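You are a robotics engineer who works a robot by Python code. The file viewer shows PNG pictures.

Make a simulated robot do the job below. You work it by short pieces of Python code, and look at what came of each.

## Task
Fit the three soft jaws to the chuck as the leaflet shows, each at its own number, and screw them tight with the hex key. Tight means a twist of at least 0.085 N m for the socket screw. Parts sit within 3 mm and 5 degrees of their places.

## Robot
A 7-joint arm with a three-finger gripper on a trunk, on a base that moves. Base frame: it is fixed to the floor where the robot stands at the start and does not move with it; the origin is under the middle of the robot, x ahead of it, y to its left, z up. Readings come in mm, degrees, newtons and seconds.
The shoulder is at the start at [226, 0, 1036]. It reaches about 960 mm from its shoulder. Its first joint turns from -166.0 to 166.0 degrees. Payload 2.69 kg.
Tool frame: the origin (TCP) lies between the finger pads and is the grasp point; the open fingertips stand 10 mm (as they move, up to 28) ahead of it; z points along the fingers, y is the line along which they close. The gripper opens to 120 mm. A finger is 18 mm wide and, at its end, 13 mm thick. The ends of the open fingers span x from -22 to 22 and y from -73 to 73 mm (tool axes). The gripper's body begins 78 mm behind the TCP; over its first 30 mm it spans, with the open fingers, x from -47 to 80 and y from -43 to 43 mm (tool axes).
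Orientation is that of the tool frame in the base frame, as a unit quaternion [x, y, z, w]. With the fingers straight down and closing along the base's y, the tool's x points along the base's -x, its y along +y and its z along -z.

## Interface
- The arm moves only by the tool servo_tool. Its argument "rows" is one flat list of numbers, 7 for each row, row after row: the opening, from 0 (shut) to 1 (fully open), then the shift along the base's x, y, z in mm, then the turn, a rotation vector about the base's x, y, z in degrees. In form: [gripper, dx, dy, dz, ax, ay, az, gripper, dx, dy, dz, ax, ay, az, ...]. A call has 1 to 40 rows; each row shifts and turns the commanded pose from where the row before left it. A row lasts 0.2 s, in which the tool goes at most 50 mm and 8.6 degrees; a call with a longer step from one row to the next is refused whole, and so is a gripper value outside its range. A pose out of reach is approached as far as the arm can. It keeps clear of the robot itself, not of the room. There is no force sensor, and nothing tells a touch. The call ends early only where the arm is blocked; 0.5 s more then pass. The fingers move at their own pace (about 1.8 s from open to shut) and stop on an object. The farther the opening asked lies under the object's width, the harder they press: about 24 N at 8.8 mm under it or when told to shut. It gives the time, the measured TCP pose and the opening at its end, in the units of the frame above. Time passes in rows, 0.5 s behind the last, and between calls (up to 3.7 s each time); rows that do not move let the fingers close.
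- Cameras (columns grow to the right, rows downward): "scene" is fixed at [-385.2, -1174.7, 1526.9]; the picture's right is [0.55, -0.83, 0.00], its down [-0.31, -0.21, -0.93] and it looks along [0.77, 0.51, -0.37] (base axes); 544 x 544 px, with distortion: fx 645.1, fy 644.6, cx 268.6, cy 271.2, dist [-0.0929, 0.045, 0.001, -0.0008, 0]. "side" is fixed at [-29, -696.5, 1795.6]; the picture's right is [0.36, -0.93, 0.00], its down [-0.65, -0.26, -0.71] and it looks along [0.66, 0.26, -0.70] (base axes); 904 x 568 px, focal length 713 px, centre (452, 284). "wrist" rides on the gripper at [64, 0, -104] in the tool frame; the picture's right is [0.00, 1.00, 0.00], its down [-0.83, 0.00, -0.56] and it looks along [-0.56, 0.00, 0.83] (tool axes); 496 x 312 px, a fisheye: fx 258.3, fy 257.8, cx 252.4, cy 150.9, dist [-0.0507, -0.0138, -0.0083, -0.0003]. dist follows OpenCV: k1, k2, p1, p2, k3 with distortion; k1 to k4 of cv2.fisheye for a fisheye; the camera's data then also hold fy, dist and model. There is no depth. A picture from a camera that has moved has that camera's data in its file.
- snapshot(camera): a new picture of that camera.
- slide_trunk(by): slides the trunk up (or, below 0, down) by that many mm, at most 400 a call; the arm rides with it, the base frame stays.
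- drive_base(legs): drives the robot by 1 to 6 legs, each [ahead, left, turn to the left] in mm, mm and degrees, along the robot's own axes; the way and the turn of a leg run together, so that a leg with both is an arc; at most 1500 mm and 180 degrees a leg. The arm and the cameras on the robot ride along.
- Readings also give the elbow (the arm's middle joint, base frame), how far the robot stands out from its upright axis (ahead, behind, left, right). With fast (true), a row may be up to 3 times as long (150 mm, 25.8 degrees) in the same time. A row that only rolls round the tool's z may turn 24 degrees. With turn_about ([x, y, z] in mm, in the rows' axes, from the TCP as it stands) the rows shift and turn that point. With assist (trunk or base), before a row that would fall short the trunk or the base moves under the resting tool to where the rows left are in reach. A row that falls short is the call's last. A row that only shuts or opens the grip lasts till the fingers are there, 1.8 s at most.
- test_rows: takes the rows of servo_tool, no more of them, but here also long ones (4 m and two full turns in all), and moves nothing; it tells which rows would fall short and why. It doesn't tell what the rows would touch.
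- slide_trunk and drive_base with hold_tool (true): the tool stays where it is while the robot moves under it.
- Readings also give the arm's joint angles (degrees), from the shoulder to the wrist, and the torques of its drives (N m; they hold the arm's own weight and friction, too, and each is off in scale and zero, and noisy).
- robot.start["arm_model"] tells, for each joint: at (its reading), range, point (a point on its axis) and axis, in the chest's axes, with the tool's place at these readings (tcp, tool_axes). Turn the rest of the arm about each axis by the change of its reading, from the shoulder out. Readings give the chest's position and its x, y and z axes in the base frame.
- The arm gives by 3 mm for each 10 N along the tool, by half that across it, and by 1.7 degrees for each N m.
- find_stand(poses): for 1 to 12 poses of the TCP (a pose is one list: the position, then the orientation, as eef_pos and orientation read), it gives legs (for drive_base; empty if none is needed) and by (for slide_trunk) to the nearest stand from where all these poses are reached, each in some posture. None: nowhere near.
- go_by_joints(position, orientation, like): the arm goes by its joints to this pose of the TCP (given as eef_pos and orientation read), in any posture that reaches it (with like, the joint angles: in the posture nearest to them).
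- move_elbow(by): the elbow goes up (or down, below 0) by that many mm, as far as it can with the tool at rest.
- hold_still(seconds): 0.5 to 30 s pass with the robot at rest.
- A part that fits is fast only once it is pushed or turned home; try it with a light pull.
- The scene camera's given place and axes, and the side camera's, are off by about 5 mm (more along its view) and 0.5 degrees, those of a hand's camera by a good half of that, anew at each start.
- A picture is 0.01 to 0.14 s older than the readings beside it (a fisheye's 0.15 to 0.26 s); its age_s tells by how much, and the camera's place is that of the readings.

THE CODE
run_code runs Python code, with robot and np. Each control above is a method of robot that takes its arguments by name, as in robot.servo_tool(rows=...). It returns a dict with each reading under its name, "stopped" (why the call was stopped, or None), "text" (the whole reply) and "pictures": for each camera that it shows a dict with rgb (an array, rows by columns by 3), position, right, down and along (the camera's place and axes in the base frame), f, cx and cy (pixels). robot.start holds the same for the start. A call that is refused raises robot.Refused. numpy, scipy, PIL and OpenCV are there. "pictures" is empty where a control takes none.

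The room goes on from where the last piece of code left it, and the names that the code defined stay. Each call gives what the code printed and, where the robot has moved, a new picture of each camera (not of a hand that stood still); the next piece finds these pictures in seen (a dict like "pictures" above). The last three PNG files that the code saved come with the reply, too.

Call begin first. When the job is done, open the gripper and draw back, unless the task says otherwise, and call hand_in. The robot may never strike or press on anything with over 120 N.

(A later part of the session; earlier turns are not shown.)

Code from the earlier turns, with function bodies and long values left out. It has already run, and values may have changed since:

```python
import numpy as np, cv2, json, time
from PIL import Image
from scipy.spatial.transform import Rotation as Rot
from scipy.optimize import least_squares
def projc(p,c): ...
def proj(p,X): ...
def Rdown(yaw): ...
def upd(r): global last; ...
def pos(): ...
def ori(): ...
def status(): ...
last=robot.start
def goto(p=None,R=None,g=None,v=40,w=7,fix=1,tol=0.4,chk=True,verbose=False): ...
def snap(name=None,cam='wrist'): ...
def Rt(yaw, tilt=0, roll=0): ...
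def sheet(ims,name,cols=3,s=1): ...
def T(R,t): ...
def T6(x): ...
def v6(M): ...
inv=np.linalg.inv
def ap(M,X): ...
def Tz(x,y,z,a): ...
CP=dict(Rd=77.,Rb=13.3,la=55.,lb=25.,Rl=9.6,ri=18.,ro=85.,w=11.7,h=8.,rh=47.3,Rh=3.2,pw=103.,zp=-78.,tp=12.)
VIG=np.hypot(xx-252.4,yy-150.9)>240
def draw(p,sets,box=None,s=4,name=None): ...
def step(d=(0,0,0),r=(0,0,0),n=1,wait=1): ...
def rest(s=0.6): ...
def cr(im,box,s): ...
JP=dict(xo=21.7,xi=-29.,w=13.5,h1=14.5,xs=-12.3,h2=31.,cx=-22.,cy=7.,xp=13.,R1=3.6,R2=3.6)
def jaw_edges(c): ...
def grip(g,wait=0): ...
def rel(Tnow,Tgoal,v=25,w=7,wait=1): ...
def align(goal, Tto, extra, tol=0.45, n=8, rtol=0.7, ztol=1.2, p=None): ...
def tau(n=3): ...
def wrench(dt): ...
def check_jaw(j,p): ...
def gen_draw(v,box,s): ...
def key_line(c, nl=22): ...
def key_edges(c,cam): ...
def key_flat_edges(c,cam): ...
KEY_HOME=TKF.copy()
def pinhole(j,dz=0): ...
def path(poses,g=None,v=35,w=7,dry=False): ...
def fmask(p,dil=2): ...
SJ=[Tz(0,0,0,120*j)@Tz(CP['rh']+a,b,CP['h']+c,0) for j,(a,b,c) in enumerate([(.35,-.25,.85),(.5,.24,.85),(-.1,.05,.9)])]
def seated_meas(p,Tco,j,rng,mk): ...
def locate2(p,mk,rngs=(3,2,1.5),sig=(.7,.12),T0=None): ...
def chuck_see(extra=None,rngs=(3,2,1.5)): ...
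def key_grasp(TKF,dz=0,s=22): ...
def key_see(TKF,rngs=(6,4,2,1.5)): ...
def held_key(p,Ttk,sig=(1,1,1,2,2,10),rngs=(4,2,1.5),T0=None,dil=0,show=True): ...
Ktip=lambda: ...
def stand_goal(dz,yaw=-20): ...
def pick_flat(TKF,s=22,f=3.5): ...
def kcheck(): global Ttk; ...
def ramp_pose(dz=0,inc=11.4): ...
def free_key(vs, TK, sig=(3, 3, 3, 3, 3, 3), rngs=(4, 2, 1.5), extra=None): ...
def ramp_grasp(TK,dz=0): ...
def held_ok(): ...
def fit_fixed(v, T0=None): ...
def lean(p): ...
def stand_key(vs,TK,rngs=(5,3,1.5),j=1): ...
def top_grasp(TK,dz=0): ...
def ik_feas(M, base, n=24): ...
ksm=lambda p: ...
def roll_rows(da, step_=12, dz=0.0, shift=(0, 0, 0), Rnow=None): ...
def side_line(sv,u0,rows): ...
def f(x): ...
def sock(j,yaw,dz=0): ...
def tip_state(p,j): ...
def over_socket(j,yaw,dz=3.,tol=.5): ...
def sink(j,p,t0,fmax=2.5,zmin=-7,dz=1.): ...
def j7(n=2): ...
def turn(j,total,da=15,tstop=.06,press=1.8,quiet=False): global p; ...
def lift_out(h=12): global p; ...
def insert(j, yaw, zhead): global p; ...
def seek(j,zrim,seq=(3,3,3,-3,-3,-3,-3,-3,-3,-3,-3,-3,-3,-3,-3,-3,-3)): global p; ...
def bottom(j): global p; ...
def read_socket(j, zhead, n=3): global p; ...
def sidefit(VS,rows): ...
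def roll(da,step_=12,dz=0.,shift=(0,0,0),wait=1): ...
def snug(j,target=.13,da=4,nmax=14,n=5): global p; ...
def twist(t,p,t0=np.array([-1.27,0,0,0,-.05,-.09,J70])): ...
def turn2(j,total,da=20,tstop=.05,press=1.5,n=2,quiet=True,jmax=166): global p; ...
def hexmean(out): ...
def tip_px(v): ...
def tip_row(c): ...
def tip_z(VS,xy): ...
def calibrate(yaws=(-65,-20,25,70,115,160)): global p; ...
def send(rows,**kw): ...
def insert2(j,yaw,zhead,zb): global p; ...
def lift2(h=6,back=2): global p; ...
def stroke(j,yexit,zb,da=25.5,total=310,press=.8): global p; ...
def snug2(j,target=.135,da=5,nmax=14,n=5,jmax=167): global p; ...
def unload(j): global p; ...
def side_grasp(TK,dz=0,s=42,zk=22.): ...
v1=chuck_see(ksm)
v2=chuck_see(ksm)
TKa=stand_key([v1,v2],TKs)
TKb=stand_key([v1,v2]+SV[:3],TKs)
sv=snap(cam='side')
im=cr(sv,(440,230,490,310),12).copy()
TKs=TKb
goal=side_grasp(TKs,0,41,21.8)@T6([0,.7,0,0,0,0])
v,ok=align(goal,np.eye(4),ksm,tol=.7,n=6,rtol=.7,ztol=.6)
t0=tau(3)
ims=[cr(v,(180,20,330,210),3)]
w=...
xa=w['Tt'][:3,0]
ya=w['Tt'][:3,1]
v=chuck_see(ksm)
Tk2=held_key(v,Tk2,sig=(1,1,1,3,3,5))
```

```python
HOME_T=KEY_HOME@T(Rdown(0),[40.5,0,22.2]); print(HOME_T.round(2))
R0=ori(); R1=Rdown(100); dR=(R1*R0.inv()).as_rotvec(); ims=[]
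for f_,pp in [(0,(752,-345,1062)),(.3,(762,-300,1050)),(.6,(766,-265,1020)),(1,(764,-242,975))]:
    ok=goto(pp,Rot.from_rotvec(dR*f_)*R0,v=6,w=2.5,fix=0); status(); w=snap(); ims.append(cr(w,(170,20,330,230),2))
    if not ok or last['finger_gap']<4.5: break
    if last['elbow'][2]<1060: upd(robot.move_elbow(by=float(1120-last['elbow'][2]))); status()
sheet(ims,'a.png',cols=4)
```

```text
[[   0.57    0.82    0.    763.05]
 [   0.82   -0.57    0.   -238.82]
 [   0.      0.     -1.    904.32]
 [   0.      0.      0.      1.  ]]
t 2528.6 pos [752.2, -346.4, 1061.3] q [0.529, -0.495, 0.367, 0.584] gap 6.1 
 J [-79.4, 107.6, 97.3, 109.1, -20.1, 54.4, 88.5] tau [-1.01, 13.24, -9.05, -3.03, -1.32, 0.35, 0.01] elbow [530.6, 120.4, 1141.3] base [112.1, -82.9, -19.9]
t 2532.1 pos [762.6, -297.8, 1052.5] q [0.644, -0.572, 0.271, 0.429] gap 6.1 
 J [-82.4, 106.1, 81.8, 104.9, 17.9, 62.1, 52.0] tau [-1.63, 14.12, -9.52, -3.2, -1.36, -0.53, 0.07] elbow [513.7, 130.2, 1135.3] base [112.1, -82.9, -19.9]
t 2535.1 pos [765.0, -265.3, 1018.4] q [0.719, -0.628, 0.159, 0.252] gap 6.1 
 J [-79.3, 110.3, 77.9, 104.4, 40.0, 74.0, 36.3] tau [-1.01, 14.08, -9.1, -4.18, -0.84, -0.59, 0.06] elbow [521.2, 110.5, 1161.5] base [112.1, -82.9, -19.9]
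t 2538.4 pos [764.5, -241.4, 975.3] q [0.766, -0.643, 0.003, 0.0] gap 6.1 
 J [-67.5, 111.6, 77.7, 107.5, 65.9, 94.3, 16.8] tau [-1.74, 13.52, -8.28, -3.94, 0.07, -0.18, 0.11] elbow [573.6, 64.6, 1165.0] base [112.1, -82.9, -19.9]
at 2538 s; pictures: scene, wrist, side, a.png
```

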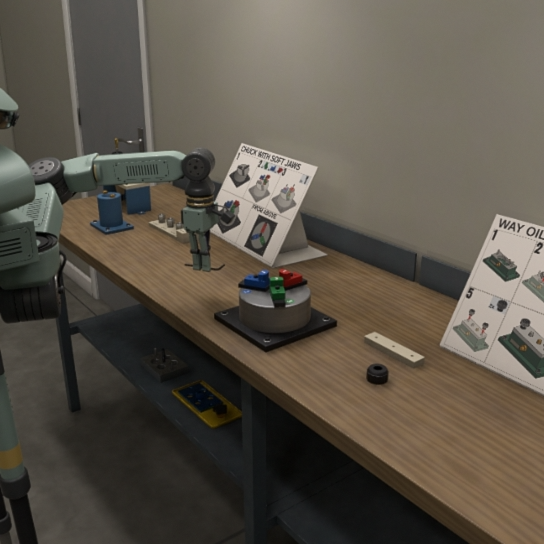

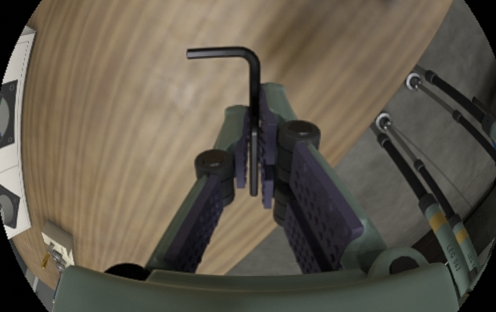

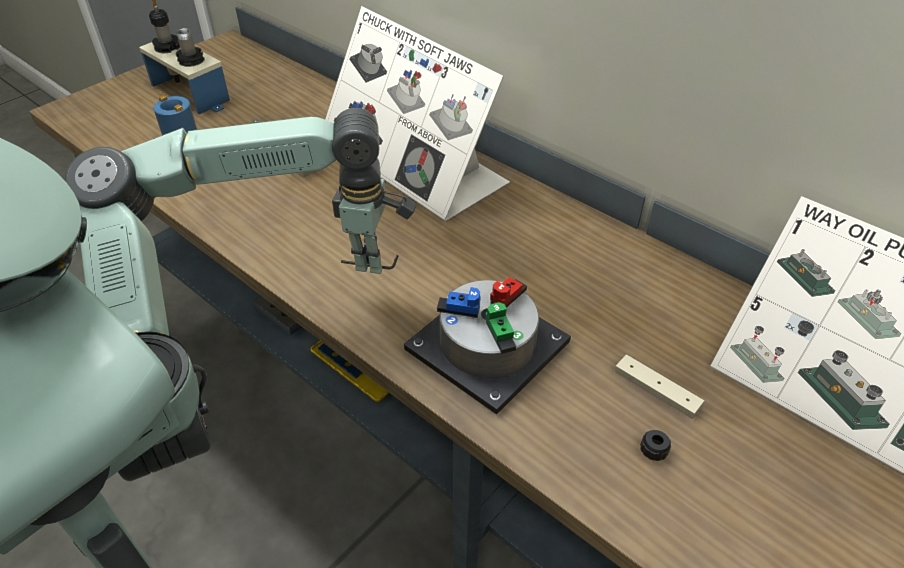

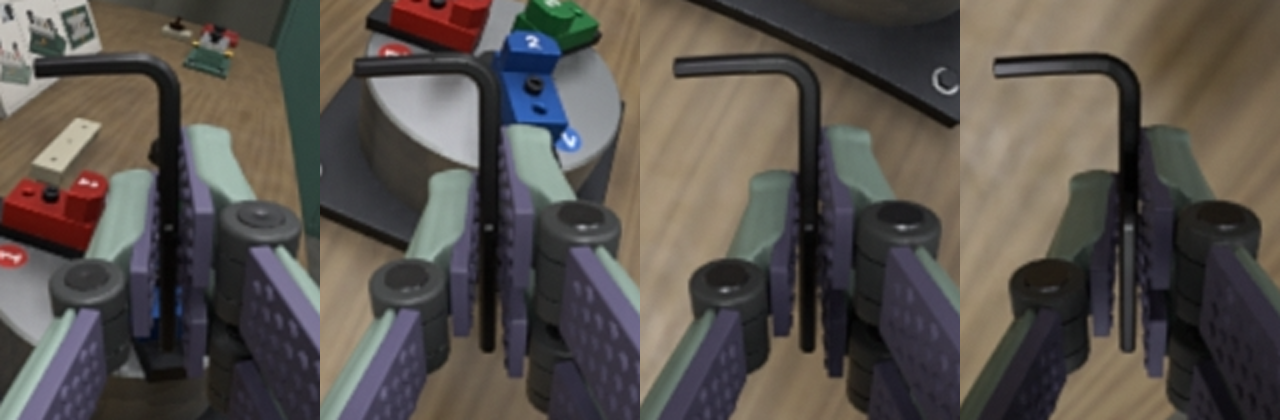

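```python
goto((763,-239,932),Rdown(100),v=6,w=2,fix=0)
step((0,0,0),(0,0,135.3),n=34); status()
goto((763,-238.8,914),Rdown(235.3),v=4,w=2,fix=0); status()
t0=tau(3)
for i in range(9):
    step((0,0,-1)); f_=wrench(tau(1)-t0); print(pos(),f_[:3],last['finger_gap'])
    if f_[2]>1.2: break
```

```text
t 2547.6 pos [762.5, -237.9, 931.2] q [0.885, 0.466, -0.001, 0.003] gap 6.1 
 J [-68.3, 109.1, 83.0, 111.6, 69.7, 88.9, -119.7] tau [-1.77, 14.41, -8.57, -2.97, -0.05, -0.19, 0.05] elbow [573.3, 70.7, 1156.6] base [112.1, -82.9, -19.9]
t 2548.8 pos [762.9, -240.5, 915.1] q [0.887, 0.461, 0.0, -0.002] gap 6.1 
 J [-67.7, 108.3, 84.9, 112.1, 71.1, 87.9, -119.8] tau [-1.46, 13.98, -8.77, -2.97, 0.09, -0.14, 0.05] elbow [581.8, 71.7, 1154.9] base [112.1, -82.9, -19.9]
[ 763.  -239.7  913.4] [ 0.31  0.13 -0.12] 6.1
[ 763.9 -240.5  912.8] [ 0.17  0.23 -0.17] 6.1
[ 762.3 -240.5  912. ] [-0.18  0.24 -0.21] 6.1
[ 763.  -240.5  910.6] [0.03 0.03 0.03] 6.1
[ 763.2 -241.5  909.9] [ 0.45  0.15 -0.17] 6.1
[ 762.9 -240.6  909. ] [-0.32  0.19  0.18] 6.1
[ 761.5 -239.8  907. ] [-0.43  0.34  0.02] 6.1
[ 761.6 -239.7  906.5] [0.64 0.6  1.71] 6.1
at 2558 s; pictures: scene, wrist, side
```

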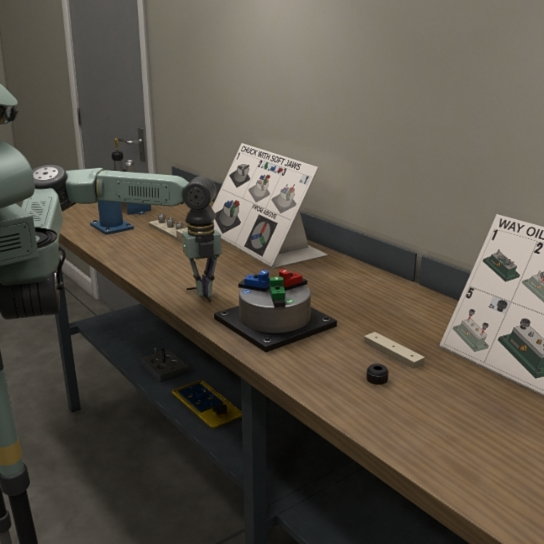

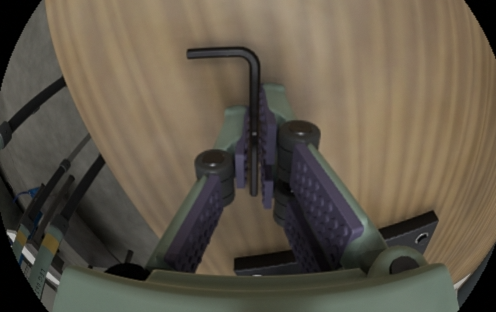

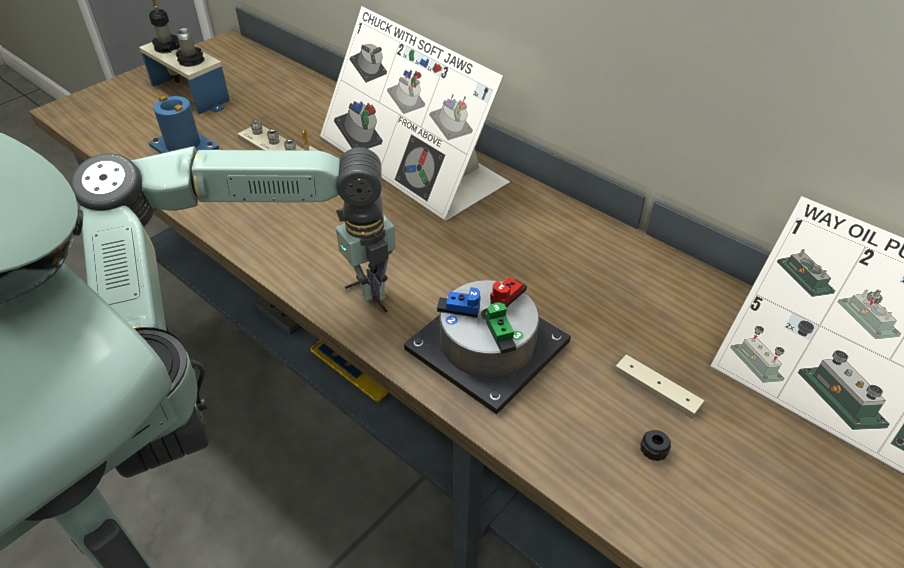

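```python
step((0,0,.8)); print(grip(10/120,3)); w1=snap(); step((0,0,1.5)); print(grip(18/120,2)); step((0,0,15),n=5); print(grip(50/120,1)); step((0,0,35),n=4)
TKF,v=key_see(KEY_HOME); print(v6(inv(KEY_HOME)@TKF)); status()
sheet([w1,v],'a.png',cols=2,s=1.5)
```

```text
9.5
17.9
50.1
res 0.081 pose [ 785.43 -208.26  881.02   -0.     -0.   -124.91] [72]
[ 2.64  1.02 -1.1   0.    0.   -0.24]
t 2565.7 pos [762.1, -240.7, 958.8] q [0.887, 0.461, 0.0, -0.002] gap 50.1 
 J [-68.0, 111.3, 80.8, 109.5, 66.8, 91.2, -118.4] tau [-1.27, 13.61, -8.57, -3.55, 0.02, -0.11, 0.08] elbow [573.5, 65.6, 1173.9] base [112.1, -82.9, -19.9]
at 2566 s; pictures: scene, wrist, side, a.png
```

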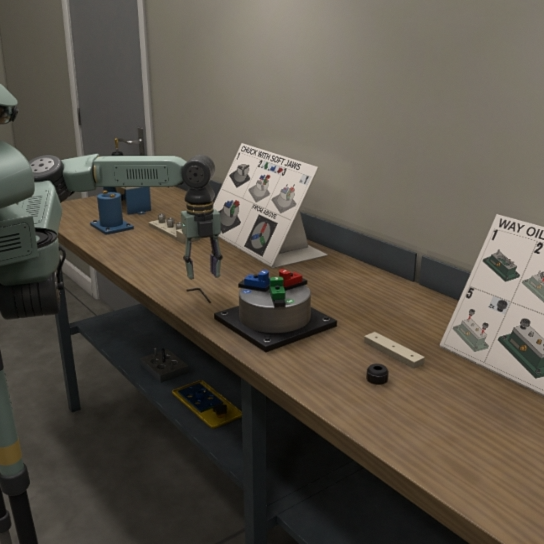

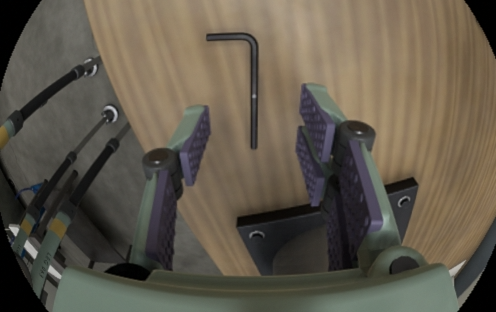

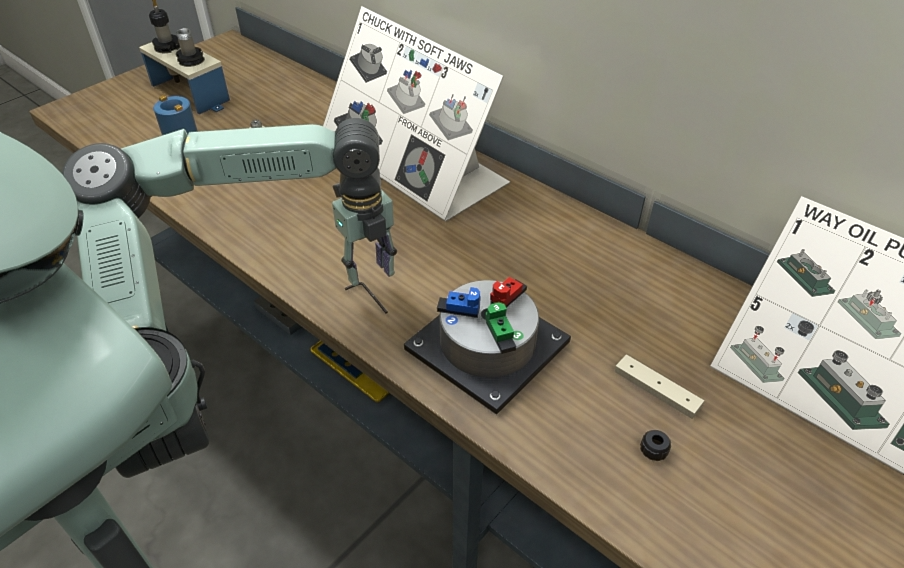

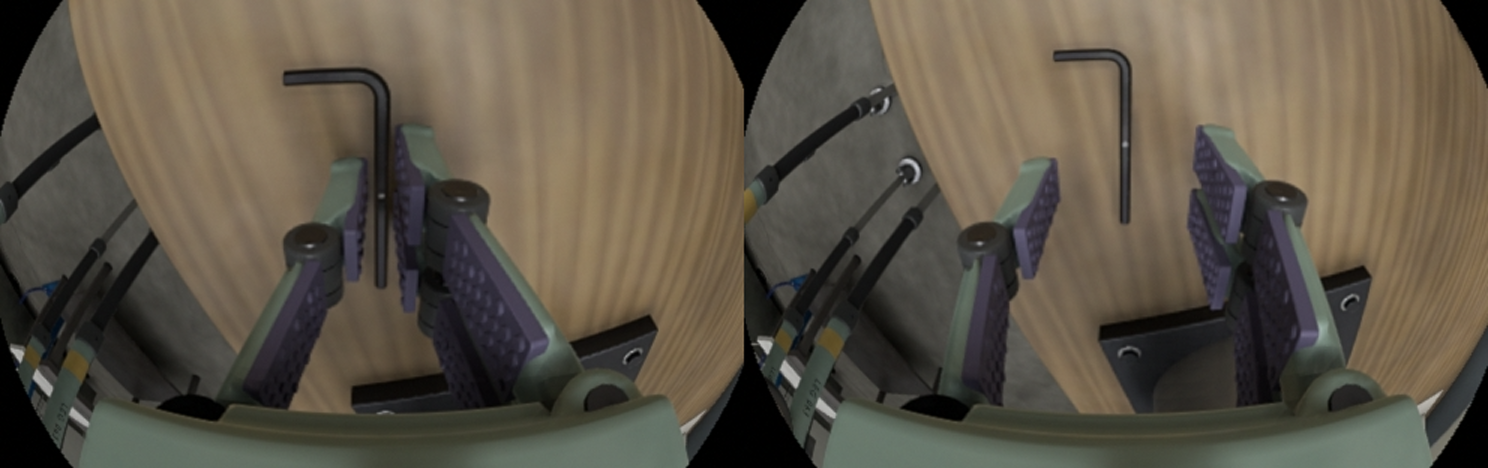

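```python
step((0,0,125),n=6); grip(1); step((0,0,0),(0,0,-165.3),n=12); status()
goto((742,-425,1075),Rt(70,12),v=20,w=4,fix=0); status()
v=chuck_see(); print(v['q'])
for j in range(3): check_jaw(j,v)
Image.fromarray(cr(v,(130,0,380,200),4)).save('a.png')
goto((690,-330,1150),Rdown(70),v=20,w=4,fix=0); status()
sv=snap(cam='side'); sc=snap(cam='scene')
sheet([robot.start['pictures']['side'],sv],'b.png',cols=1)
```

```text
t 2571.4 pos [762.9, -240.0, 1083.8] q [-0.57, 0.822, -0.002, -0.002] gap 119.7 
 J [-62.6, 110.4, 64.2, 97.4, 64.6, 111.0, 46.3] tau [-0.94, 14.62, -8.2, -2.96, 0.0, 0.02, 0.06] elbow [591.3, 45.0, 1175.7] base [112.1, -82.9, -19.9]
t 2573.7 pos [742.8, -424.8, 1073.7] q [-0.574, 0.813, -0.057, -0.083] gap 119.7 
 J [-41.9, 110.1, 68.8, 90.5, 61.9, 100.0, 31.8] tau [-1.98, 15.75, -8.65, -2.78, -0.16, -0.38, 0.09] elbow [646.4, -63.3, 1172.1] base [112.1, -82.9, -19.9]
(174, 141, 0.227)
jaw 1 vs seat [-0.72  0.15  3.19  0.    0.    0.33] 68
jaw 2 vs seat [-0.47  0.33  2.76  0.    0.   -0.41] 65
jaw 3 vs seat [-1.78  0.33 10.48  0.    0.   -2.16] 20
t 2576.4 pos [689.6, -330.7, 1151.8] q [-0.572, 0.82, -0.001, -0.003] gap 119.7 
 J [-52.4, 118.7, 59.2, 95.8, 54.9, 113.2, 31.3] tau [-1.03, 13.23, -6.82, -4.53, -0.13, 0.0, 0.07] elbow [599.5, -19.4, 1224.9] base [112.1, -82.9, -19.9]
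at 2576 s; pictures: scene, wrist, side, a.png, b.png
```

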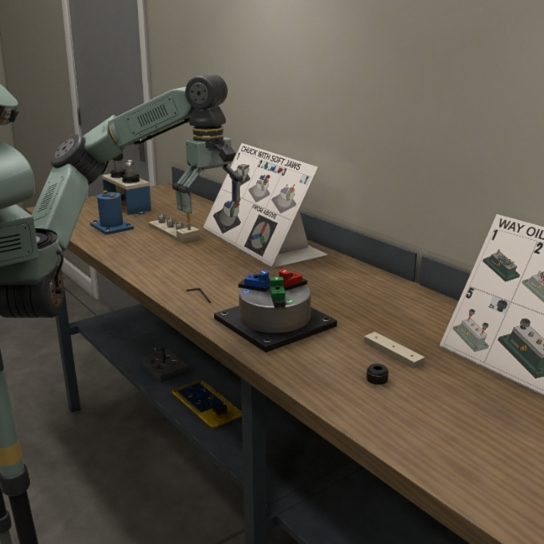

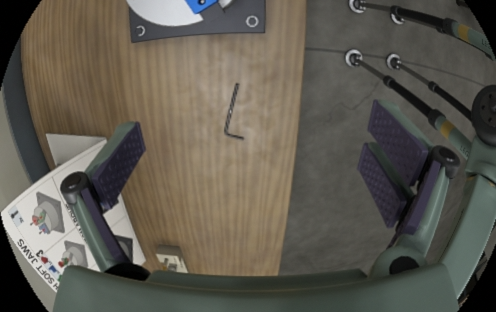

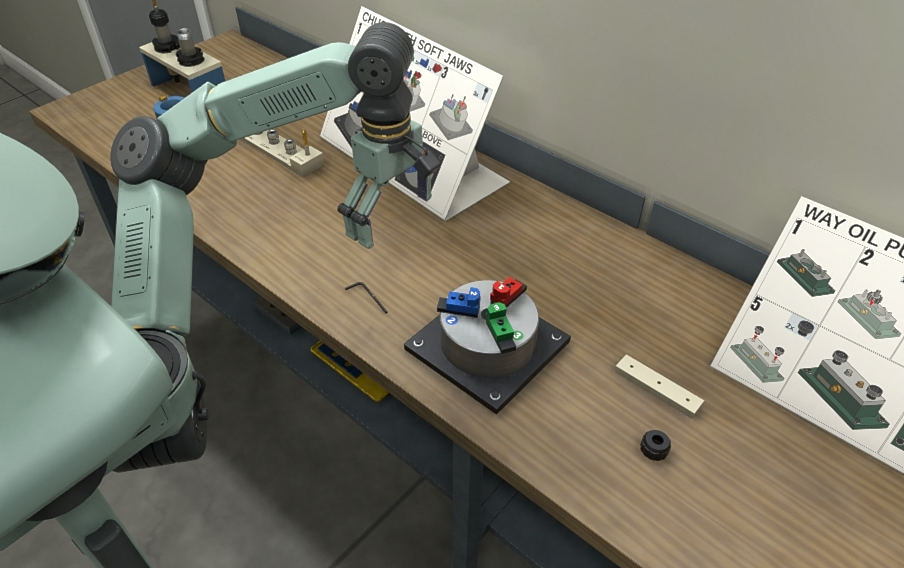

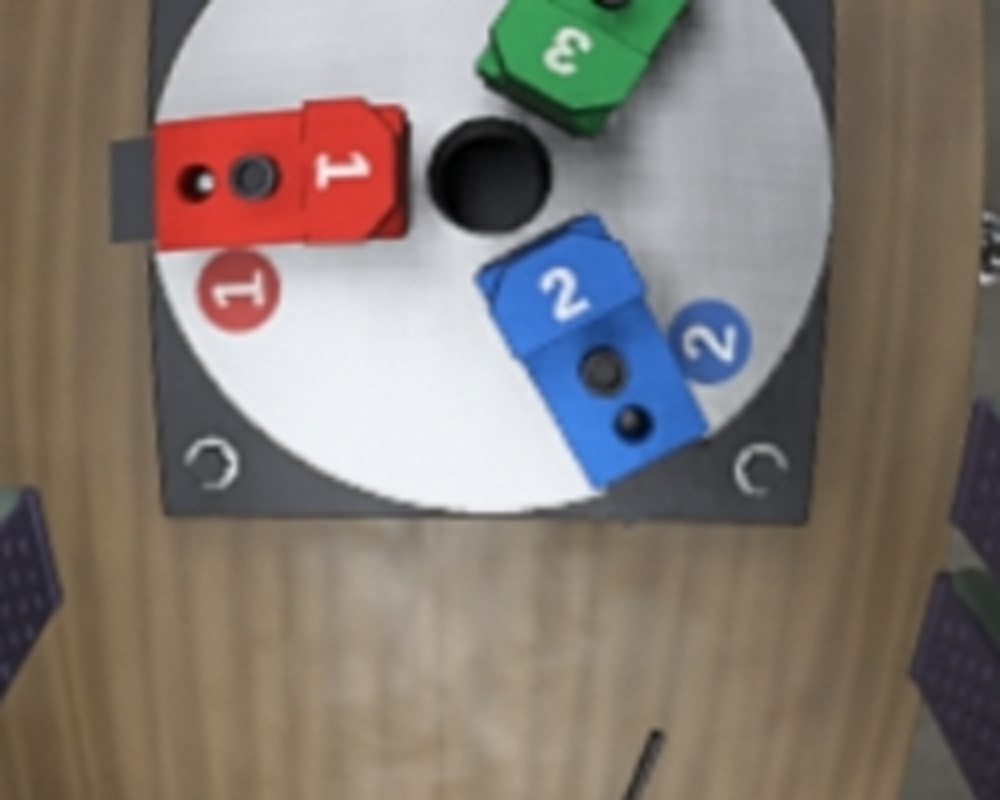

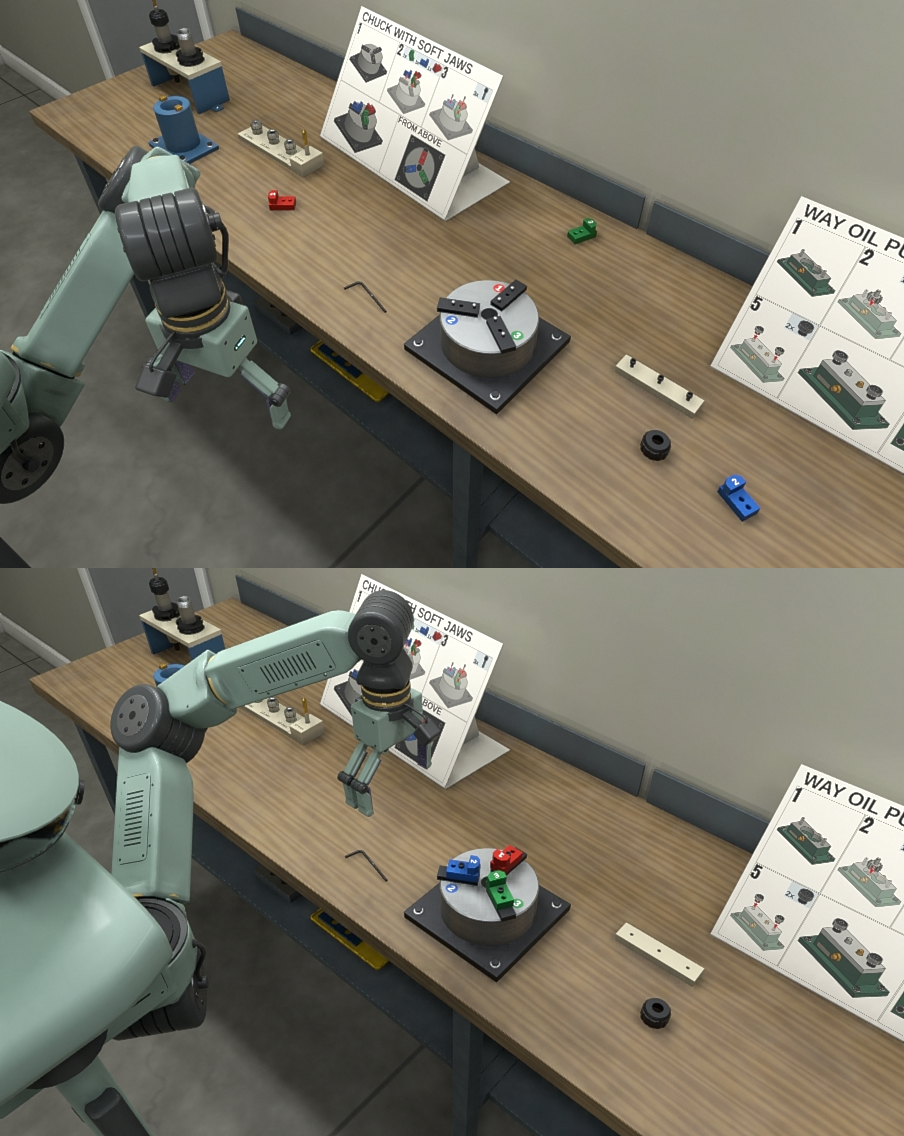

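```python
FV=[]
for pp,R in [((752,-385,1065),Rt(70,45)),((660,-450,1075),Rt(-20,25))]:
    if len(FV): goto((700,-400,1120),Rt(25,20),v=20,w=5,fix=0)
    goto(pp,R,v=20,w=5,fix=0); status(); v=chuck_see(); FV.append(v); print(v['q'])
    for j in range(3): check_jaw(j,v)
def over(v):
    E=jaw_edges(JP)[0]; pts=[]
    for j in range(3):
        m=seated_meas(v,v['Tco'],j,2,v['mk']|VIG); pts.append((projc(v,ap(v['Tco']@SJ[j],E[m[2]])),(255,255,0)))
    return draw(v,pts,(150,10,360,200),4)
sheet([over(v) for v in FV],'a.png',cols=2)
```

```text
t 2578.7 pos [751.8, -384.0, 1064.8] q [-0.529, 0.756, -0.22, -0.316] gap 119.7 
 J [-55.8, 88.5, 58.9, 97.6, 55.2, 87.6, 39.5] tau [-1.77, 16.89, -8.8, -0.43, -0.73, -0.95, 0.01] elbow [633.6, 29.2, 1044.3] base [112.1, -82.9, -19.9]
(232, 270, 0.227)
jaw 1 vs seat [-0.12  0.89  1.61  0.    0.    0.65] 85
jaw 2 vs seat [0.39 0.1  1.36 0.   0.   0.01] 113
jaw 3 vs seat [-1.59 -1.08  3.56  0.    0.   -0.08] 90
t 2584.2 pos [659.9, -448.5, 1072.5] q [0.169, 0.962, 0.039, -0.213] gap 119.7 
 J [-27.5, 114.1, 79.2, 81.1, 43.8, 115.3, 113.7] tau [-1.61, 16.3, -8.12, -2.99, -0.64, 0.15, 0.0] elbow [654.5, -148.6, 1192.2] base [112.1, -82.9, -19.9]
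(222, 205, 0.227)
jaw 1 vs seat [-0.72  0.22  2.13  0.    0.    0.61] 61
jaw 2 vs seat [0.11 0.9  2.28 0.   0.   0.11] 86
jaw 3 vs seat [ 0.13 -0.79  2.59  0.    0.    0.2 ] 82
at 2585 s; pictures: scene, wrist, side, a.png
```

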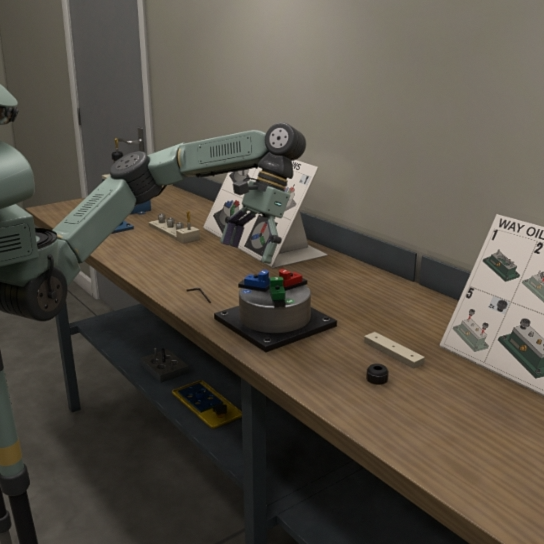

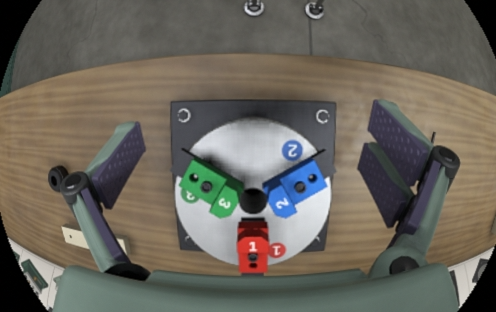

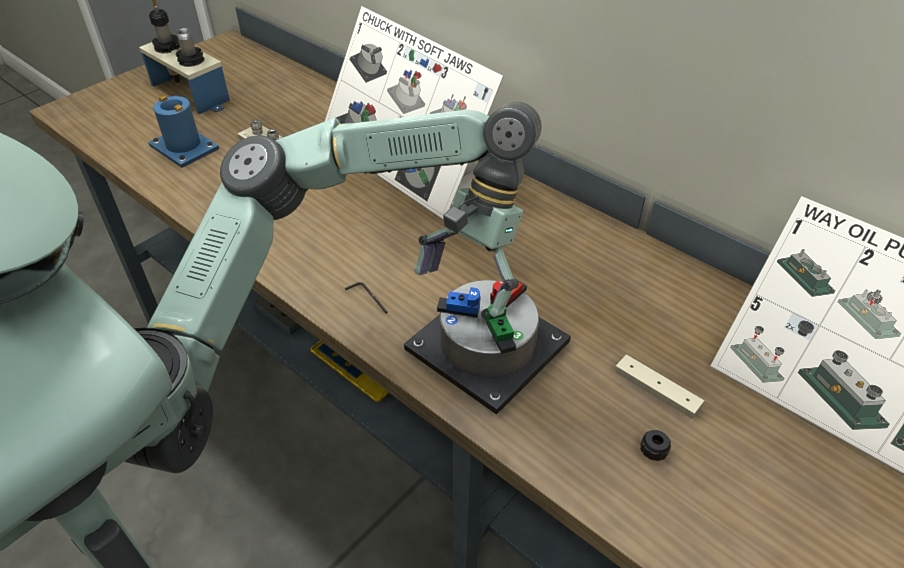

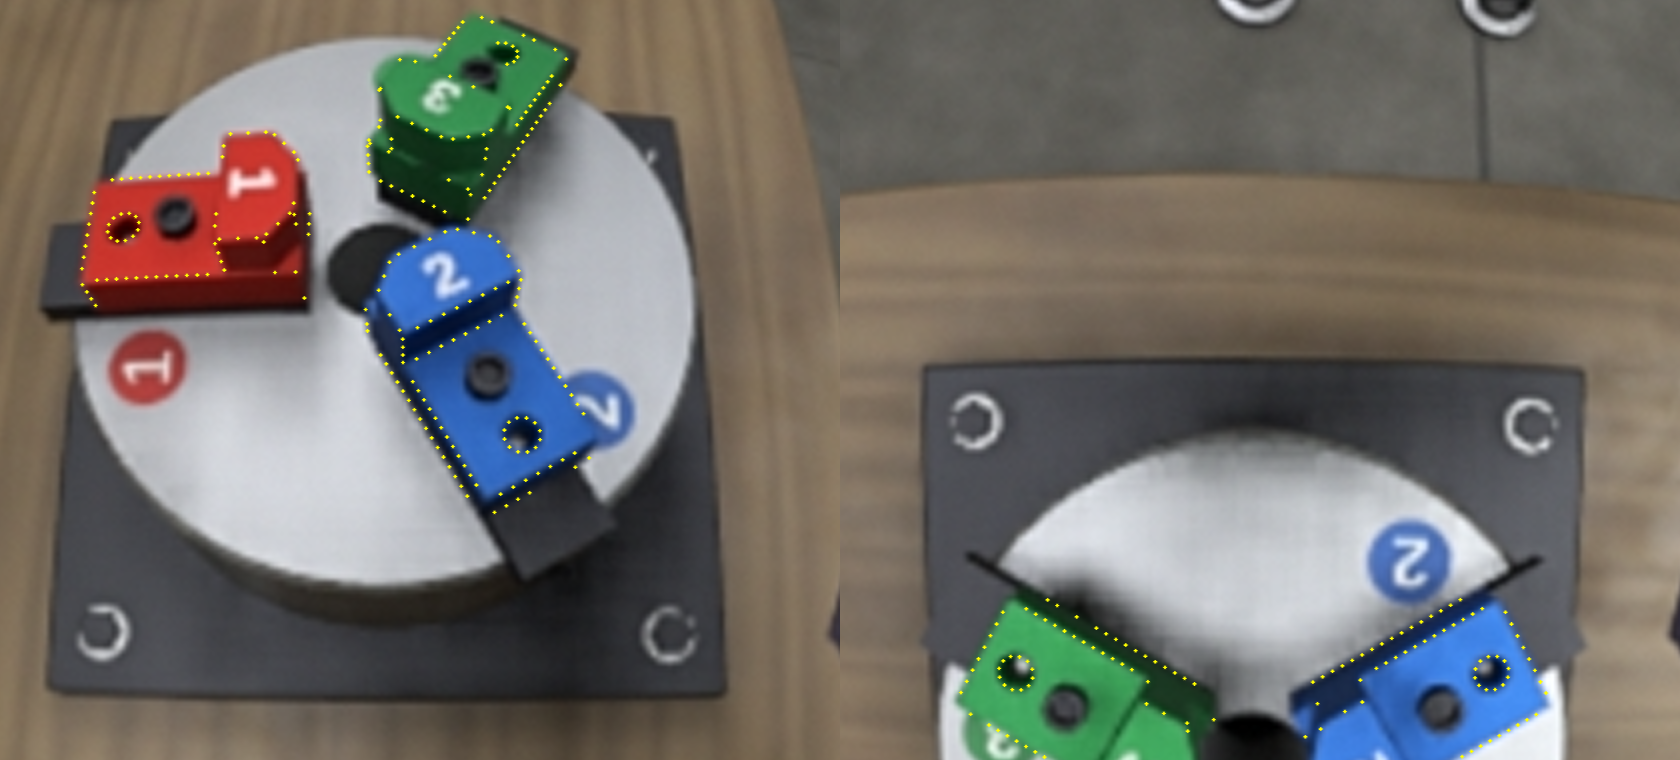

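```python
print(CP); print(JP)
for j in range(3):
    S0=Tz(0,0,0,120*j)@Tz(CP['rh'],0,CP['h'],0); print(v6(inv(S0)@SJ[j]))
# joint fit of each jaw over oblique and low views
for j in range(3):
    Tj=SJ[j].copy(); VS=FV+[v1,v2]
    ms=[seated_meas(v,v['Tco'],j,2,v['mk']|VIG) for v in VS]; X=jaw_edges(JP)[0]
    s=least_squares(lambda x:np.concatenate([((projc(v,ap(v['Tco']@Tj@T6(x),X[m[2]]))-m[0][m[2]])*m[1][m[2]]).sum(1) for v,m in zip(VS,ms)]),np.zeros(6),loss='soft_l1',f_scale=.35)
    print('jaw',j+1,s.x,[int(m[2].sum()) for m in ms])
goto((680,-400,1130),Rt(-20,15),v=20,w=5,fix=0)
sc=snap(cam='scene')
sheet([cr(v1,(145,65,305,185),6),cr(sc,(236,258,316,318),12)],'a.png',cols=2)
```

```text
{'Rd': np.float64(78.15040996286244), 'Rb': np.float64(13.731635680223908), 'la': np.float64(56.798745998921106), 'lb': np.float64(25.28185616120295), 'Rl': np.float64(9.91981959816539), 'ri': np.float64(17.154134627938404), 'ro': np.float64(84.27552950290315), 'w': np.float64(11.932261538560097), 'h': np.float64(9.581492024842566), 'rh': np.float64(46.117392504781066), 'Rh': np.float64(3.274034886668784), 'pw': np.float64(100.020409542428), 'zp': np.float64(-63.320200244924344), 'tp': np.float64(12.629991268185183)}
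{'xo': np.float64(21.612778685895645), 'xi': np.float64(-28.861552229844015), 'w': np.float64(13.795493656558662), 'h1': np.float64(15.045484236196389), 'xs': np.float64(-12.503530204121468), 'h2': np.float64(31.059883454607007), 'cx': np.float64(-22.833482666927374), 'cy': np.float64(7.1825677714183085), 'xp': np.float64(12.918177869409126), 'R1': np.float64(3.7865733779392987), 'R2': np.float64(3.830582864062966)}
[ 0.35 -0.25  0.85  0.    0.    0.  ]
[ 0.5   0.24  0.85  0.    0.   -0.  ]
[-0.1   0.05  0.9   0.    0.   -0.  ]
jaw 1 [-0.41  0.46 -0.05 -0.37  0.48  0.76] [78, 57, 65, 65]
jaw 2 [-0.47 -0.08  0.09 -0.46  0.48  0.14] [106, 78, 51, 52]
jaw 3 [ 0.1  -0.72 -0.06 -1.76 -0.07  0.06] [86, 74, 26, 32]
at 2586 s; pictures: scene, wrist, side, a.png
```

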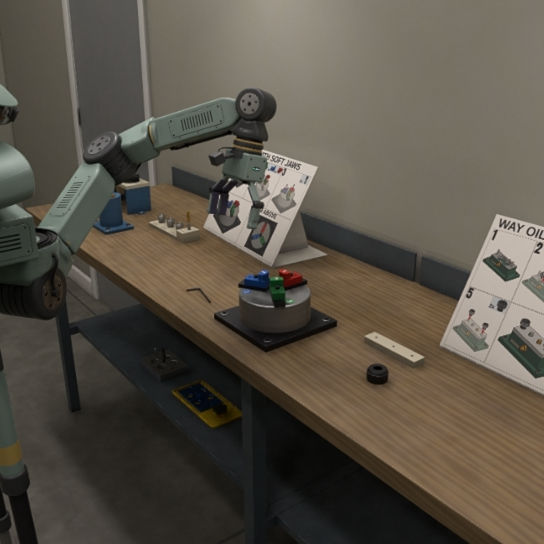

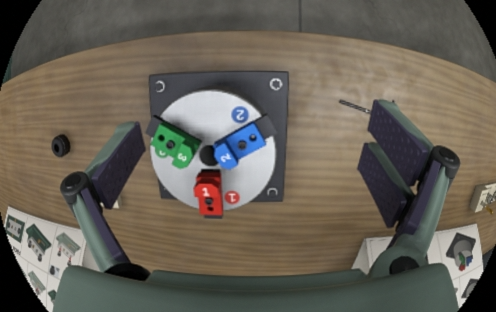

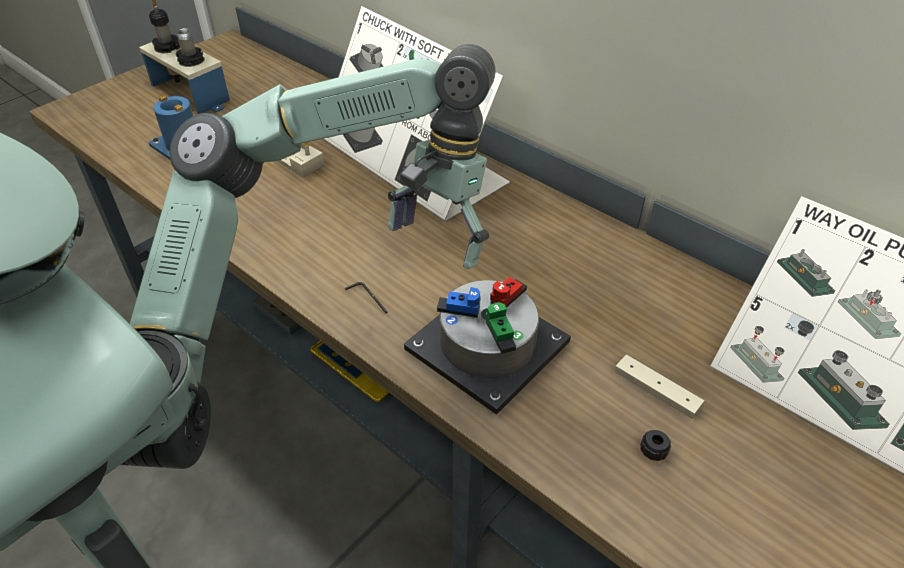

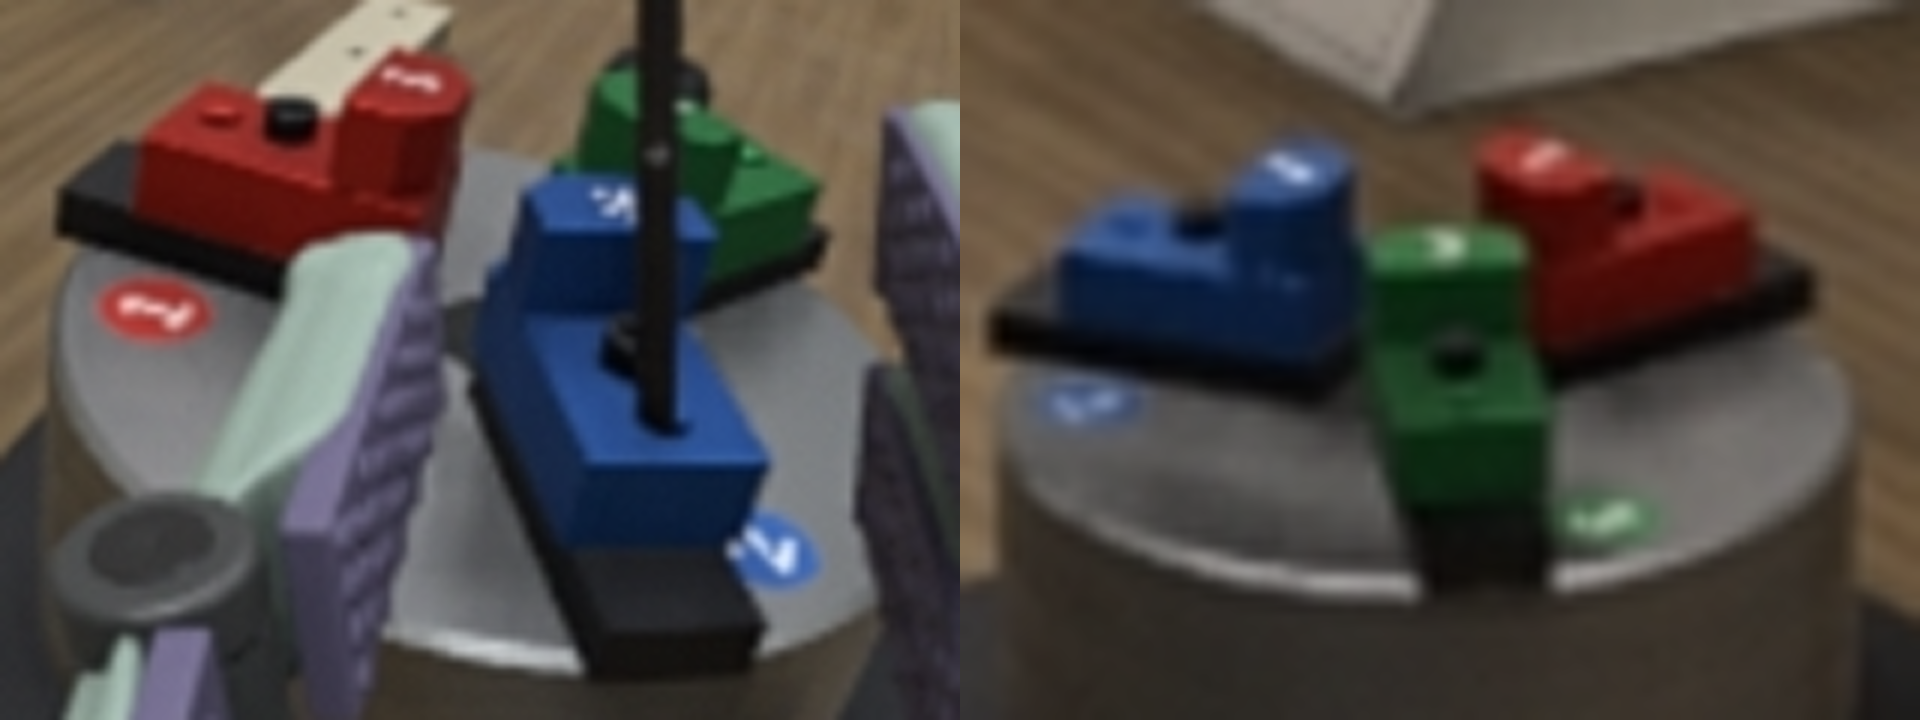

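```python
goto((600,-340,1160),Rdown(-20),v=25,w=5,fix=0); rest(1); status()
```

```text
t 2588.7 pos [600.2, -340.4, 1159.2] q [0.175, 0.985, 0.0, 0.0] gap 119.7 
 J [-55.1, 122.0, 51.8, 106.4, 45.6, 110.8, 109.2] tau [-1.38, 10.25, -6.16, -5.47, 0.0, -0.04, 0.07] elbow [581.6, -11.5, 1245.3] base [112.1, -82.9, -19.9]
at 2589 s; pictures: scene, wrist, side
```

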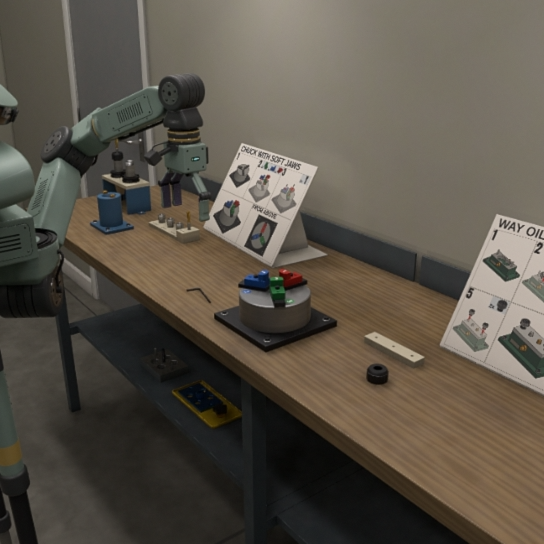

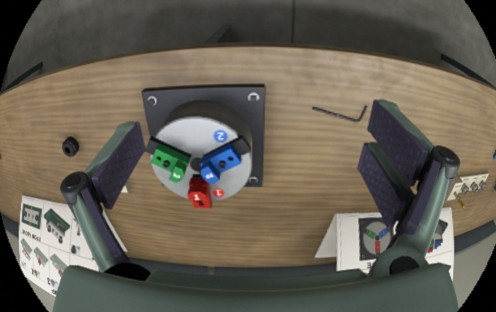

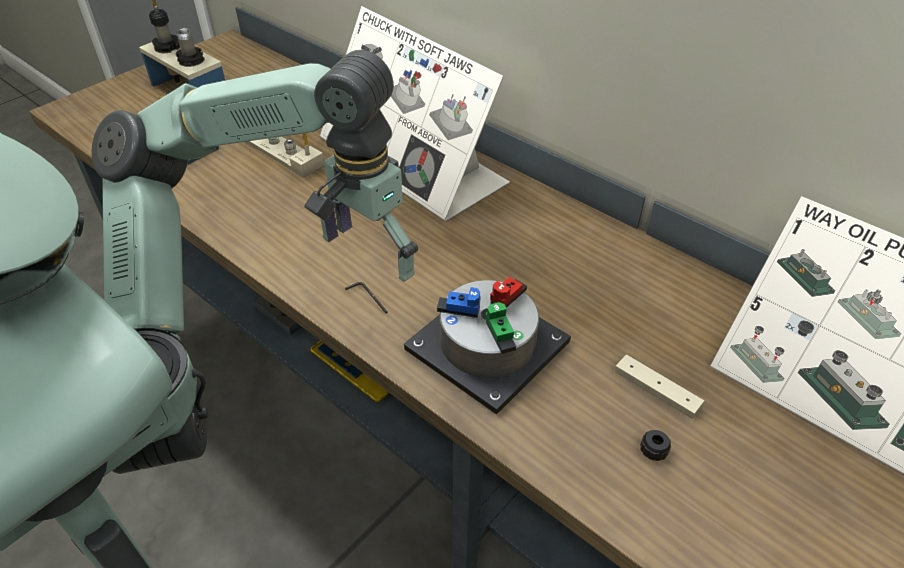

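Request:
hand_in()

```text
Handed in.
```

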